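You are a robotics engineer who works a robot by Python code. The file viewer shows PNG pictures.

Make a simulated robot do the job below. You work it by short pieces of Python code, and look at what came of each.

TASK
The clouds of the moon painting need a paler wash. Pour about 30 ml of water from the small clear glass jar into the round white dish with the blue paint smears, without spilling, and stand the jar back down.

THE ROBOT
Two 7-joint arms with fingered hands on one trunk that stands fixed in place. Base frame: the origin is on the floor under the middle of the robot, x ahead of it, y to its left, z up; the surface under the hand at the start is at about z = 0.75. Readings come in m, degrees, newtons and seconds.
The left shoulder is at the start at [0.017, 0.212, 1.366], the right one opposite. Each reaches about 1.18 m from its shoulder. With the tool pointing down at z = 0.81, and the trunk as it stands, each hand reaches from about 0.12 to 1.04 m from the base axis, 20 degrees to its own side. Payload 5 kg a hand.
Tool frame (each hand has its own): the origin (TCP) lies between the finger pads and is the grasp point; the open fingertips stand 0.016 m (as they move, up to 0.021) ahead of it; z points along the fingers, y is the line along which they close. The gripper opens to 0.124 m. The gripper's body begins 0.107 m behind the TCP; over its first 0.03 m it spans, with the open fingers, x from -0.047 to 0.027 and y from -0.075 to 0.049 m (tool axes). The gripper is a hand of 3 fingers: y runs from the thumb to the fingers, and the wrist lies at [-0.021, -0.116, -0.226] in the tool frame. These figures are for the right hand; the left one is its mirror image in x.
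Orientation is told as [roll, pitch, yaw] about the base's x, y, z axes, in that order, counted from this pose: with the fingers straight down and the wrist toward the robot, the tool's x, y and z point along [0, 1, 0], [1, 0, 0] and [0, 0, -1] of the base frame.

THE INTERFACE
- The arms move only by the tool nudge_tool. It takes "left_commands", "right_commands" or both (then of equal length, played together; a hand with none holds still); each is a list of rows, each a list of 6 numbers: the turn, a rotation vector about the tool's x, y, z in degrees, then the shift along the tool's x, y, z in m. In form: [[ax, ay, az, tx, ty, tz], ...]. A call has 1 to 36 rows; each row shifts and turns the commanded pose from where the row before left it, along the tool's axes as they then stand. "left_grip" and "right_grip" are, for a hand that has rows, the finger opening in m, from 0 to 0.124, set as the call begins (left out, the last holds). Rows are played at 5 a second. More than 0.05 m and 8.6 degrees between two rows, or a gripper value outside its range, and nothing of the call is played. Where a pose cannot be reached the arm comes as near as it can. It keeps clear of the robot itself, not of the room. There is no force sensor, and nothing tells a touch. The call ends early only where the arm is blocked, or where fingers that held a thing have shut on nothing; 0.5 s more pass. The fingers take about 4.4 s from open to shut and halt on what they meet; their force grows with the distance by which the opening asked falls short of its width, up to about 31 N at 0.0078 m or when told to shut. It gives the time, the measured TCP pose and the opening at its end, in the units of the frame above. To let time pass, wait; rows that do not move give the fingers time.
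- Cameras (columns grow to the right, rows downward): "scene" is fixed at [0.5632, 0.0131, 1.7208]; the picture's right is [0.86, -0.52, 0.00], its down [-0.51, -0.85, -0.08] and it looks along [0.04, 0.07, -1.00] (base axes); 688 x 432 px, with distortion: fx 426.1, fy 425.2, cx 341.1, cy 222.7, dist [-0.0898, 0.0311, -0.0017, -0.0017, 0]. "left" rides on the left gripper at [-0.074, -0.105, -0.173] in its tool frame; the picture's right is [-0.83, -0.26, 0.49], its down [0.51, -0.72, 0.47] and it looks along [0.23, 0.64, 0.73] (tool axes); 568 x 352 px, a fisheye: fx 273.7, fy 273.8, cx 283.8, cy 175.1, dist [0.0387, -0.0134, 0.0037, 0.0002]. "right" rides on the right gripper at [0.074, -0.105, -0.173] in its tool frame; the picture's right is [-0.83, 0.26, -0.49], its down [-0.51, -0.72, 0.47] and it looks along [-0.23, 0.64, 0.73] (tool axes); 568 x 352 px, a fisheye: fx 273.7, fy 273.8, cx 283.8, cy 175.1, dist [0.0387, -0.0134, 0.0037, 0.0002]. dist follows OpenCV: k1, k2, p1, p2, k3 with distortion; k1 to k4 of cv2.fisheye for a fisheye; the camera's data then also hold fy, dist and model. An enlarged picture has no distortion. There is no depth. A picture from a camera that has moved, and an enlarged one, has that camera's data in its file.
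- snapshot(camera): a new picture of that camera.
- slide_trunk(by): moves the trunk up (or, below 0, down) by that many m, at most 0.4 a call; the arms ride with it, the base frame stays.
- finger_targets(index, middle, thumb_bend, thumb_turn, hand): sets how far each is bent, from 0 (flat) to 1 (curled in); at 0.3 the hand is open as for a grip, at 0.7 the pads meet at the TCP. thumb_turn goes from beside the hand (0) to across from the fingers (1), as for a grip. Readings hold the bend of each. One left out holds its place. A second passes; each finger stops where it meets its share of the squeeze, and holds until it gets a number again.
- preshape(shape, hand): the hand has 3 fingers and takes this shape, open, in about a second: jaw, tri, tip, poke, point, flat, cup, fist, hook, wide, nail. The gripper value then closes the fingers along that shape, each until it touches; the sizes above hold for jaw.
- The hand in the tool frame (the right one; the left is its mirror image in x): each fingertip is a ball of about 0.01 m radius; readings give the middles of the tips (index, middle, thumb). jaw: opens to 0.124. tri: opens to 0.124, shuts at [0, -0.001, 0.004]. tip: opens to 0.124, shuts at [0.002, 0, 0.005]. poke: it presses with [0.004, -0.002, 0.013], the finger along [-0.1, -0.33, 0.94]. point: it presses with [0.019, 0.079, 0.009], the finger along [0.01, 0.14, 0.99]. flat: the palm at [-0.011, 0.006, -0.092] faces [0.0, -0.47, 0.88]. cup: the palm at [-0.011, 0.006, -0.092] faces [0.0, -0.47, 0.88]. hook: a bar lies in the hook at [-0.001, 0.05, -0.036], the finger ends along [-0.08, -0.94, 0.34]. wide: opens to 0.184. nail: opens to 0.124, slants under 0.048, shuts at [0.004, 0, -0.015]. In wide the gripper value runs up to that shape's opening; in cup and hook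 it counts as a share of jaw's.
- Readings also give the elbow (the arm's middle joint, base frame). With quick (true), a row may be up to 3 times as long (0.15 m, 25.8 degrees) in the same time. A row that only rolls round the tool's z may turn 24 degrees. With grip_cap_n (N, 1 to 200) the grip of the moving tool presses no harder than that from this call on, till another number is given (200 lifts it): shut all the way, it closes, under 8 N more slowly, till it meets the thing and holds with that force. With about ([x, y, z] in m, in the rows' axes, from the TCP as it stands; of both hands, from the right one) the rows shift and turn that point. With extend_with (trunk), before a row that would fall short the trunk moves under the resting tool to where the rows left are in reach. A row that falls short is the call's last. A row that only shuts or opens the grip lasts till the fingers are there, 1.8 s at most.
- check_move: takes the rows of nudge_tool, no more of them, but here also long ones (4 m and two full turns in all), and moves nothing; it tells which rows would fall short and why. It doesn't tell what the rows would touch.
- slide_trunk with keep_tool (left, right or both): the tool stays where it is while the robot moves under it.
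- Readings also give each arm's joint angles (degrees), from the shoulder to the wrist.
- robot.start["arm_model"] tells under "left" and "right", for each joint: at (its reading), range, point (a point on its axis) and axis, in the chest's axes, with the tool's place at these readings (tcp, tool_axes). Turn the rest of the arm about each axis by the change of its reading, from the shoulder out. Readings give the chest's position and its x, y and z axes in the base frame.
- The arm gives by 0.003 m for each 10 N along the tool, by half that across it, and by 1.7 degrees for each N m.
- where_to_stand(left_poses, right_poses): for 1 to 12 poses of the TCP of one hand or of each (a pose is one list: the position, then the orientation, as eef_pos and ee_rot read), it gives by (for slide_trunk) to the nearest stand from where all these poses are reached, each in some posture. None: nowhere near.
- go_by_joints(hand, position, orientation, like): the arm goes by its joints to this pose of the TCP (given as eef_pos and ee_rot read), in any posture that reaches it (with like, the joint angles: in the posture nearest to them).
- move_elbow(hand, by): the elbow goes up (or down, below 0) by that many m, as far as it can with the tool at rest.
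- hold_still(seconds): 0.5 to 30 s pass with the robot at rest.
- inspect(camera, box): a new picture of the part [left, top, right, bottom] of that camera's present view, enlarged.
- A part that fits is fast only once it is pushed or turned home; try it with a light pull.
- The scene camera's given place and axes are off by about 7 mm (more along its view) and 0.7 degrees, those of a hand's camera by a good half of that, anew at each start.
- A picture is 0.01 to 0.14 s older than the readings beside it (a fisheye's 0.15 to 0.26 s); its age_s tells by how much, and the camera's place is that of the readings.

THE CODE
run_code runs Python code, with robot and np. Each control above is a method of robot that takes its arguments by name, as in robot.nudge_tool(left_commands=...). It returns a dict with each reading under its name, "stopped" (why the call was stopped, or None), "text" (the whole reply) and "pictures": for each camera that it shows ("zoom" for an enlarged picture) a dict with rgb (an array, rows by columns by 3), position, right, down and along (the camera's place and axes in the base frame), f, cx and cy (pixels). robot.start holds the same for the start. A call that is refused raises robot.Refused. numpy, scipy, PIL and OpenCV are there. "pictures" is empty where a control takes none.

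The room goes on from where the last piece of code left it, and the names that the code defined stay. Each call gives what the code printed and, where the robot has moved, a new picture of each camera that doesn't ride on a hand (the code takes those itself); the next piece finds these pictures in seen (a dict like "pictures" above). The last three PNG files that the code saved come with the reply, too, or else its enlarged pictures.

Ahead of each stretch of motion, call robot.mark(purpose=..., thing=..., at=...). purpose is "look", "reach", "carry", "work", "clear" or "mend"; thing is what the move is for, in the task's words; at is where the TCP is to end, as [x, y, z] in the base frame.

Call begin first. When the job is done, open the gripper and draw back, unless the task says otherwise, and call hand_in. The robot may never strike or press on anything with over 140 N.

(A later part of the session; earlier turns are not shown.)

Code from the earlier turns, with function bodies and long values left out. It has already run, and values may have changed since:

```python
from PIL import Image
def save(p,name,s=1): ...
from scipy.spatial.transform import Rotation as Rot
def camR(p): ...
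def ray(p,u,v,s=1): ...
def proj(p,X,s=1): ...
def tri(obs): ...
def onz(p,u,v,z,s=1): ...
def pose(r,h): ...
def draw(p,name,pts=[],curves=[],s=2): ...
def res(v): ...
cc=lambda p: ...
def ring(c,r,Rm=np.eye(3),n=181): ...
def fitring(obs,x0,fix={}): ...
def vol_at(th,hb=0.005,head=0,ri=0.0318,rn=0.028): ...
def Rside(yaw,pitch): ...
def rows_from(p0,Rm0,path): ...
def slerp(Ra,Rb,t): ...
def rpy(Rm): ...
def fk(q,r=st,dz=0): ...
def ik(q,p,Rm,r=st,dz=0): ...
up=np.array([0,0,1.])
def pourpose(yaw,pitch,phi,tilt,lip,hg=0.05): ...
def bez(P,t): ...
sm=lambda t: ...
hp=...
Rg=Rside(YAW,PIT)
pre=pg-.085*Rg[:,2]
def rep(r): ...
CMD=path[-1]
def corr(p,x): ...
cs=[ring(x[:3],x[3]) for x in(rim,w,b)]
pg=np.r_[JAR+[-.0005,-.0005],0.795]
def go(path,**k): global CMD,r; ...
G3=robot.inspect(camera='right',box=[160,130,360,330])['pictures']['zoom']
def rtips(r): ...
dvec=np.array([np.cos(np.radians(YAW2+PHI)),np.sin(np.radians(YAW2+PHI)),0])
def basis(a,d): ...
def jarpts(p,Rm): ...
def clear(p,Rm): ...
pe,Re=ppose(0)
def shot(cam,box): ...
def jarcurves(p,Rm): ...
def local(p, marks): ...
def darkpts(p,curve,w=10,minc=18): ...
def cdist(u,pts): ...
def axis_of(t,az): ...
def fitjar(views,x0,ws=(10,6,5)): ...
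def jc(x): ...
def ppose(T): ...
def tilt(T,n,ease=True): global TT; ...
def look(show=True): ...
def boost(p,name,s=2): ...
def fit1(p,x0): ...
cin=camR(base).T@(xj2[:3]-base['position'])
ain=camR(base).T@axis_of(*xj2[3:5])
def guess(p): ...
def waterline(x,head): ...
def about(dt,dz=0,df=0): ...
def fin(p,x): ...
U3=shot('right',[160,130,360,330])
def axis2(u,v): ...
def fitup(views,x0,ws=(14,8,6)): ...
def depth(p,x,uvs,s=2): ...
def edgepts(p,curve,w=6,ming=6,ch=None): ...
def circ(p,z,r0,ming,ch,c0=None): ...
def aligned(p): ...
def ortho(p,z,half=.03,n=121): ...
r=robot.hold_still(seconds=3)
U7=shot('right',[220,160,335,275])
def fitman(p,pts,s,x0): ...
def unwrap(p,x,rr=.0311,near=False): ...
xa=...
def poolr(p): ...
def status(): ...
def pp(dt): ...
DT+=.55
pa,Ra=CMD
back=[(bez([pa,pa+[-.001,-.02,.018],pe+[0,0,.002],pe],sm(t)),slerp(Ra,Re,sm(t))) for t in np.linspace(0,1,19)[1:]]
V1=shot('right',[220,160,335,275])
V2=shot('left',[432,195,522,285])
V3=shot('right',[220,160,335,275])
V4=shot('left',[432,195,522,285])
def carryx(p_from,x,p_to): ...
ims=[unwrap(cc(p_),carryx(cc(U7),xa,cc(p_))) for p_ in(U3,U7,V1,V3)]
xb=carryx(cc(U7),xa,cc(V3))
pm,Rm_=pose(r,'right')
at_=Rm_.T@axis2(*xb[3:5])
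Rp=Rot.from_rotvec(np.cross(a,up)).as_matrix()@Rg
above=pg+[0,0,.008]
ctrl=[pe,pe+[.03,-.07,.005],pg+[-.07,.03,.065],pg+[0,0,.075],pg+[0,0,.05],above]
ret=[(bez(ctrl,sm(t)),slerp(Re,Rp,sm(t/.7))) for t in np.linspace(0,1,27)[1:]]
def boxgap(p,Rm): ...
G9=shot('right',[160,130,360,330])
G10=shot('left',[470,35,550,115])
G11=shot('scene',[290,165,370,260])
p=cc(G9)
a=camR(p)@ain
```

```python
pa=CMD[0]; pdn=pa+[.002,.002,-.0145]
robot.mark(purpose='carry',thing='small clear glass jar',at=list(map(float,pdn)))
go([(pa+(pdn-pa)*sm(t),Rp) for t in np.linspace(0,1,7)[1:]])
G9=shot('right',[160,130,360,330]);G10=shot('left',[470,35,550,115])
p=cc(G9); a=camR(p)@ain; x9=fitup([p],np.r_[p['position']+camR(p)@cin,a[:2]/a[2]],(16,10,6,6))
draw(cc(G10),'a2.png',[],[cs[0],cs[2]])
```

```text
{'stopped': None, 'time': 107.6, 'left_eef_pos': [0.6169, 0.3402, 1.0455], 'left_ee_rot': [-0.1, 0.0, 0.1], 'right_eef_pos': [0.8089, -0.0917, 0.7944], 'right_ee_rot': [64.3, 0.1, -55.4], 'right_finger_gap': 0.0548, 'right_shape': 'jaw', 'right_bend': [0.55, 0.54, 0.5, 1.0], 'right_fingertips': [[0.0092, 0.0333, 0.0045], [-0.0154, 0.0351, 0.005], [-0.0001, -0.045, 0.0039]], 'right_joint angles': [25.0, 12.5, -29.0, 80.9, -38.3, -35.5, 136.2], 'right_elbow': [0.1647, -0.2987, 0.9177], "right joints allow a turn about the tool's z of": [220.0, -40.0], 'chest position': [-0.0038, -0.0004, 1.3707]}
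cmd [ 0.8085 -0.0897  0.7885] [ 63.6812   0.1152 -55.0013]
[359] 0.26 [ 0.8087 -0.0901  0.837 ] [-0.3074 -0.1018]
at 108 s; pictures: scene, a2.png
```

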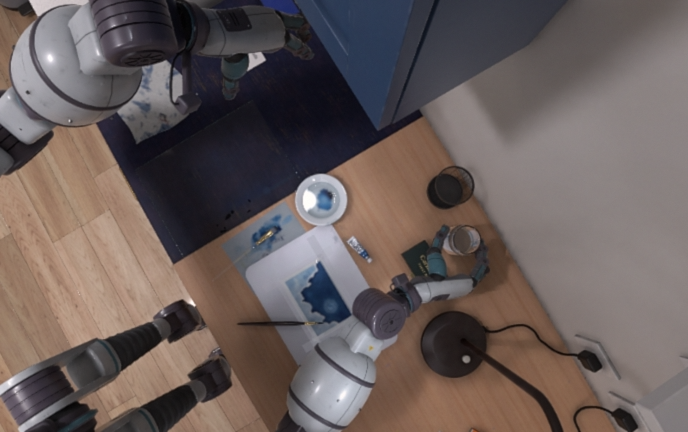

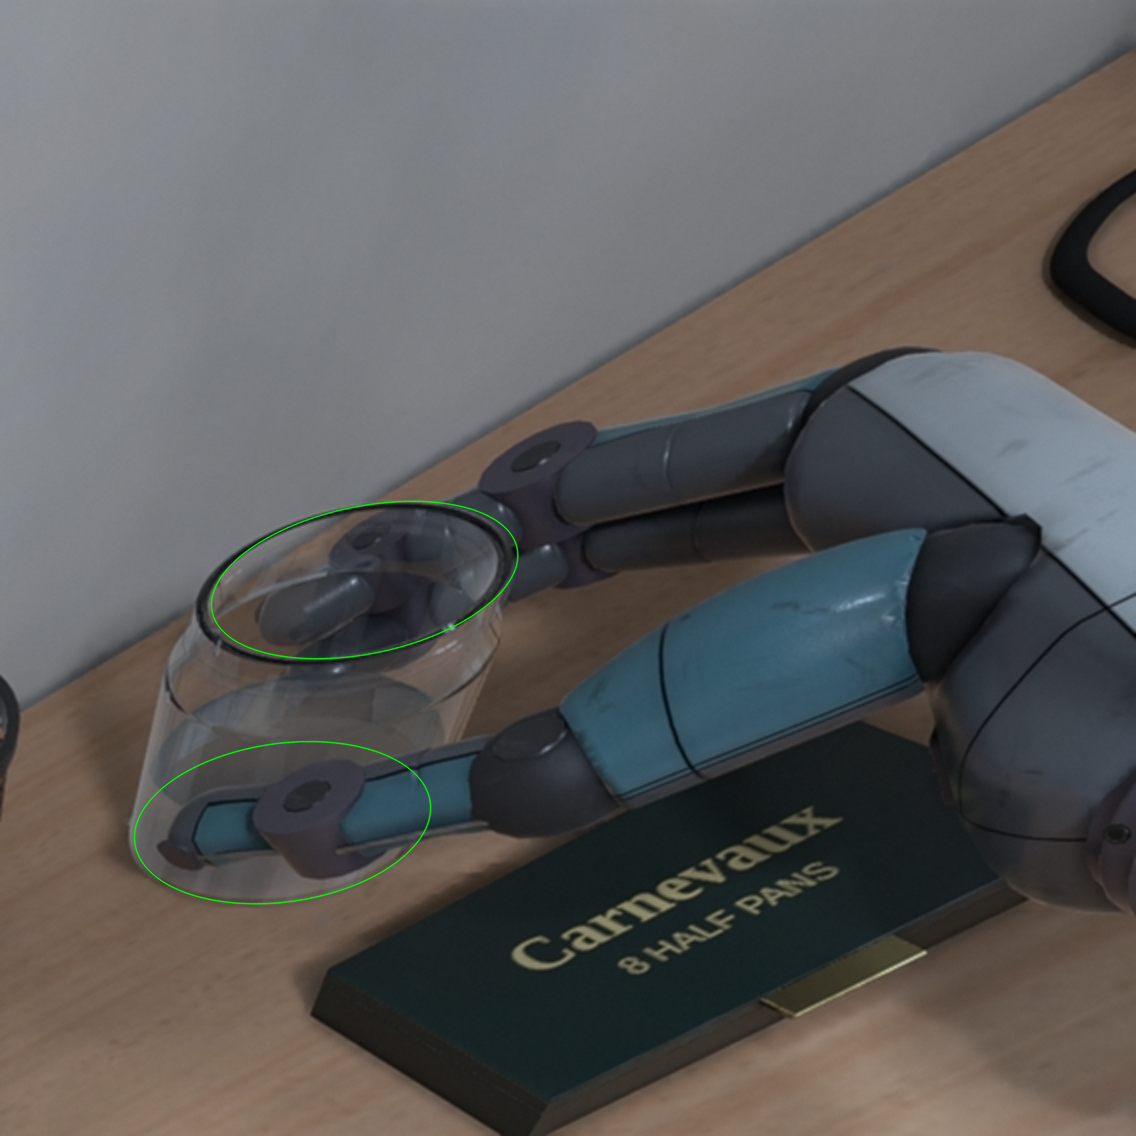

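```python
pend=np.array([.645,-.115,.91])
robot.mark(purpose='clear',thing='small clear glass jar',at=list(map(float,pend)))
go([CMD],right_grip=0.11)
if r['right_finger_gap']<.1: go([CMD,CMD,CMD])
G12=shot('right',[160,130,360,330])
pa=CMD[0]
out=[(bez([pa,pa-.075*Rp[:,2]+[0,0,.004],pre+[-.04,-.005,.03],pend],sm(t)),Rp) for t in np.linspace(0,1,15)[1:]]
tp=np.array([[0,-.065,.005],[.009,.065,.005],[-.016,.065,.005]])
jg=min(np.hypot(*((p+tp@Rm.T)[:,:2]-[.808,-.089]).T).min() for p,Rm in out)-.0335-.011
sg=min(np.hypot(*((p+hp@Rm.T)[:,:2]-[.70,-.286]).T).min() for p,Rm in out);print('jar',jg,'stem',sg)
assert r['right_finger_gap']>.1 and jg>.012 and sg>.033
go(out)
p=cc(G12); a=camR(p)@ain; x12=fitup([p],np.r_[p['position']+camR(p)@cin,a[:2]/a[2]],(16,10,6,6))
p0_=cc(G3); a=camR(p0_)@ain; x3=fitup([p0_],np.r_[p0_['position']+camR(p0_)@cin,a[:2]/a[2]],(16,10,6,6))
Image.fromarray(np.hstack([unwrap(p0_,x3),unwrap(p,x12)])).save('a1.png')
F1=shot('left',[470,35,550,115]);save(F1,'a2.png',1.5)
print('pool',poolr(shot('left',[432,195,522,285])))
save(shot('scene',[270,150,510,310]),'a3.png',2)
```

```text
{'stopped': None, 'time': 109.6, 'left_eef_pos': [0.6172, 0.3402, 1.0456], 'left_ee_rot': [-0.1, 0.0, 0.1], 'right_eef_pos': [0.8086, -0.091, 0.7914], 'right_ee_rot': [64.2, 0.1, -55.4], 'right_finger_gap': 0.1085, 'right_shape': 'jaw', 'right_bend': [0.35, 0.35, 0.35, 0.98], 'right_fingertips': [[0.0088, 0.0639, 0.0053], [-0.0153, 0.0637, 0.0056], [0.0009, -0.0655, 0.0037]], 'right_joint angles': [25.0, 12.4, -29.0, 80.8, -38.4, -35.5, 136.2], 'right_elbow': [0.1657, -0.2987, 0.9233], "right joints allow a turn about the tool's z of": [220.0, -40.0], 'chest position': [-0.0033, -0.0004, 1.3706]}
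cmd [ 0.8085 -0.0897  0.7885] [ 63.6812   0.1152 -55.0013]
jar 0.019669205570072634 stem 0.045755604216778115
{'stopped': None, 'time': 112.8, 'left_eef_pos': [0.6172, 0.3404, 1.0456], 'left_ee_rot': [-0.1, 0.0, 0.1], 'right_eef_pos': [0.642, -0.1157, 0.9131], 'right_ee_rot': [64.2, 0.1, -55.4], 'right_finger_gap': 0.108, 'right_shape': 'jaw', 'right_bend': [0.35, 0.35, 0.35, 0.98], 'right_fingertips': [[0.0088, 0.0639, 0.0053], [-0.0153, 0.0637, 0.0056], [0.0009, -0.0655, 0.0037]], 'right_joint angles': [9.9, 24.5, -29.4, 117.1, -30.3, -53.5, 128.6], 'right_elbow': [0.0469, -0.3931, 0.9223], "right joints allow a turn about the tool's z of": [130.0, -220.0], 'chest position': [-0.0036, -0.0006, 1.3703]}
cmd [ 0.645 -0.115  0.91 ] [ 63.6812   0.1152 -55.0013]
[356] 0.25 [ 0.8068 -0.0895  0.8362] [-0.284 -0.158]
[353] 0.25 [ 0.8098 -0.0907  0.8364] [-0.289   0.0087]
pool (np.float64(42.0), 65)
at 113 s; pictures: scene, a1.png, a2.png, a3.png
```

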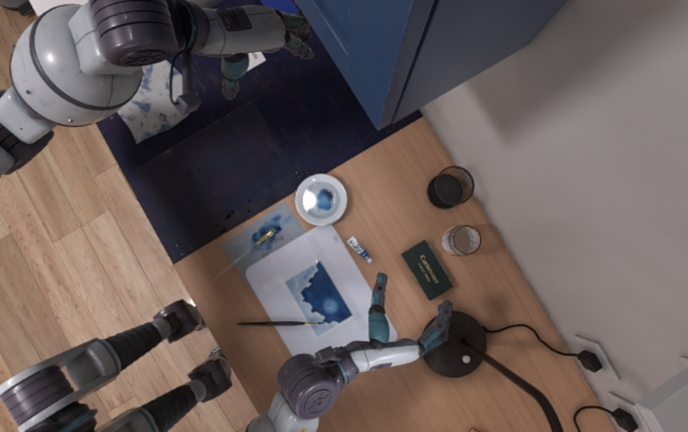

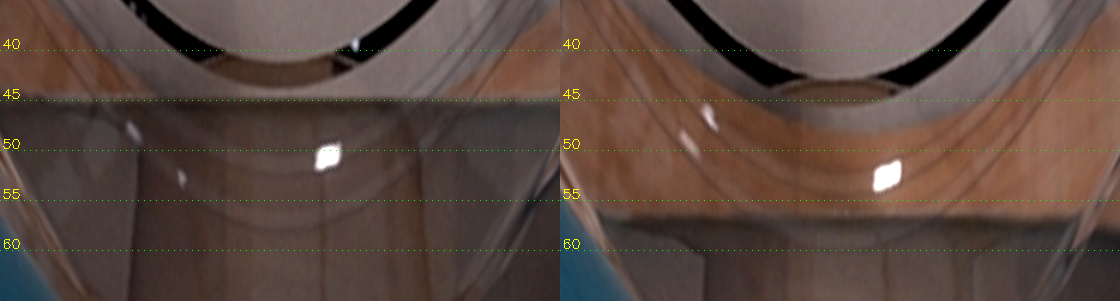

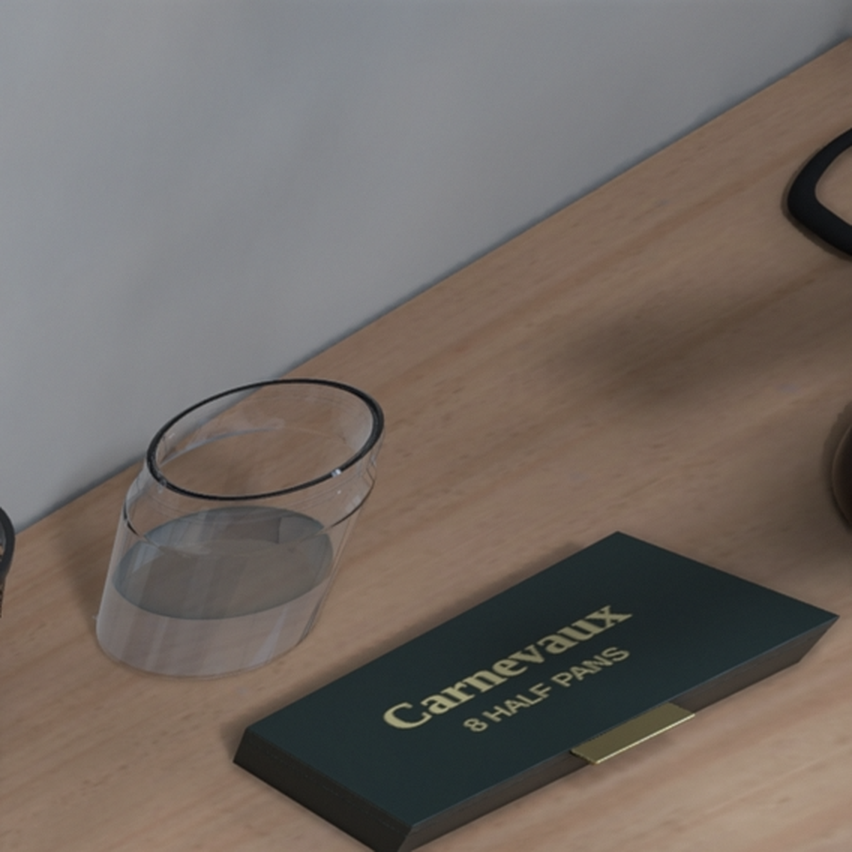

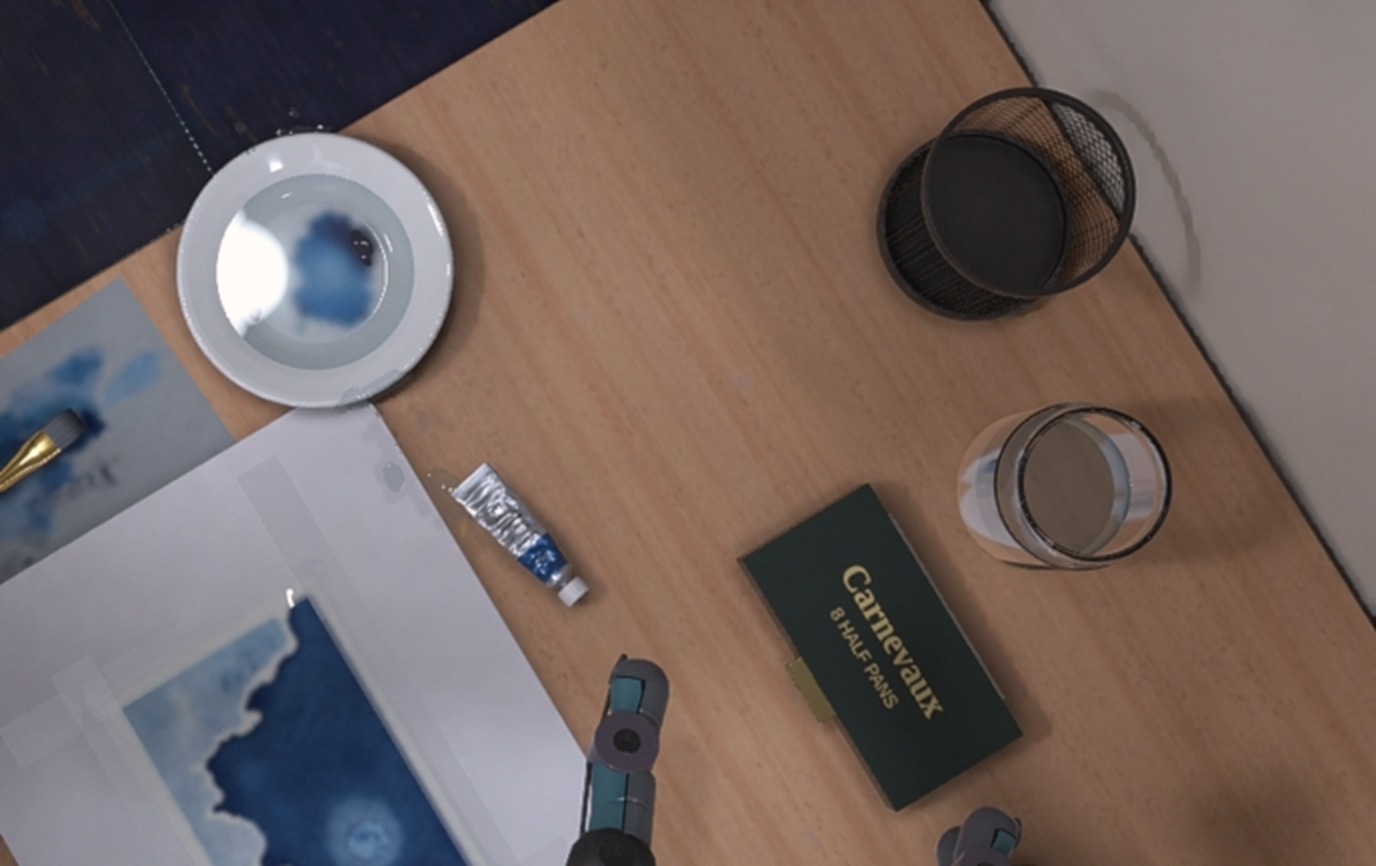

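Request:
hand_in()

```text
Handed in.
```

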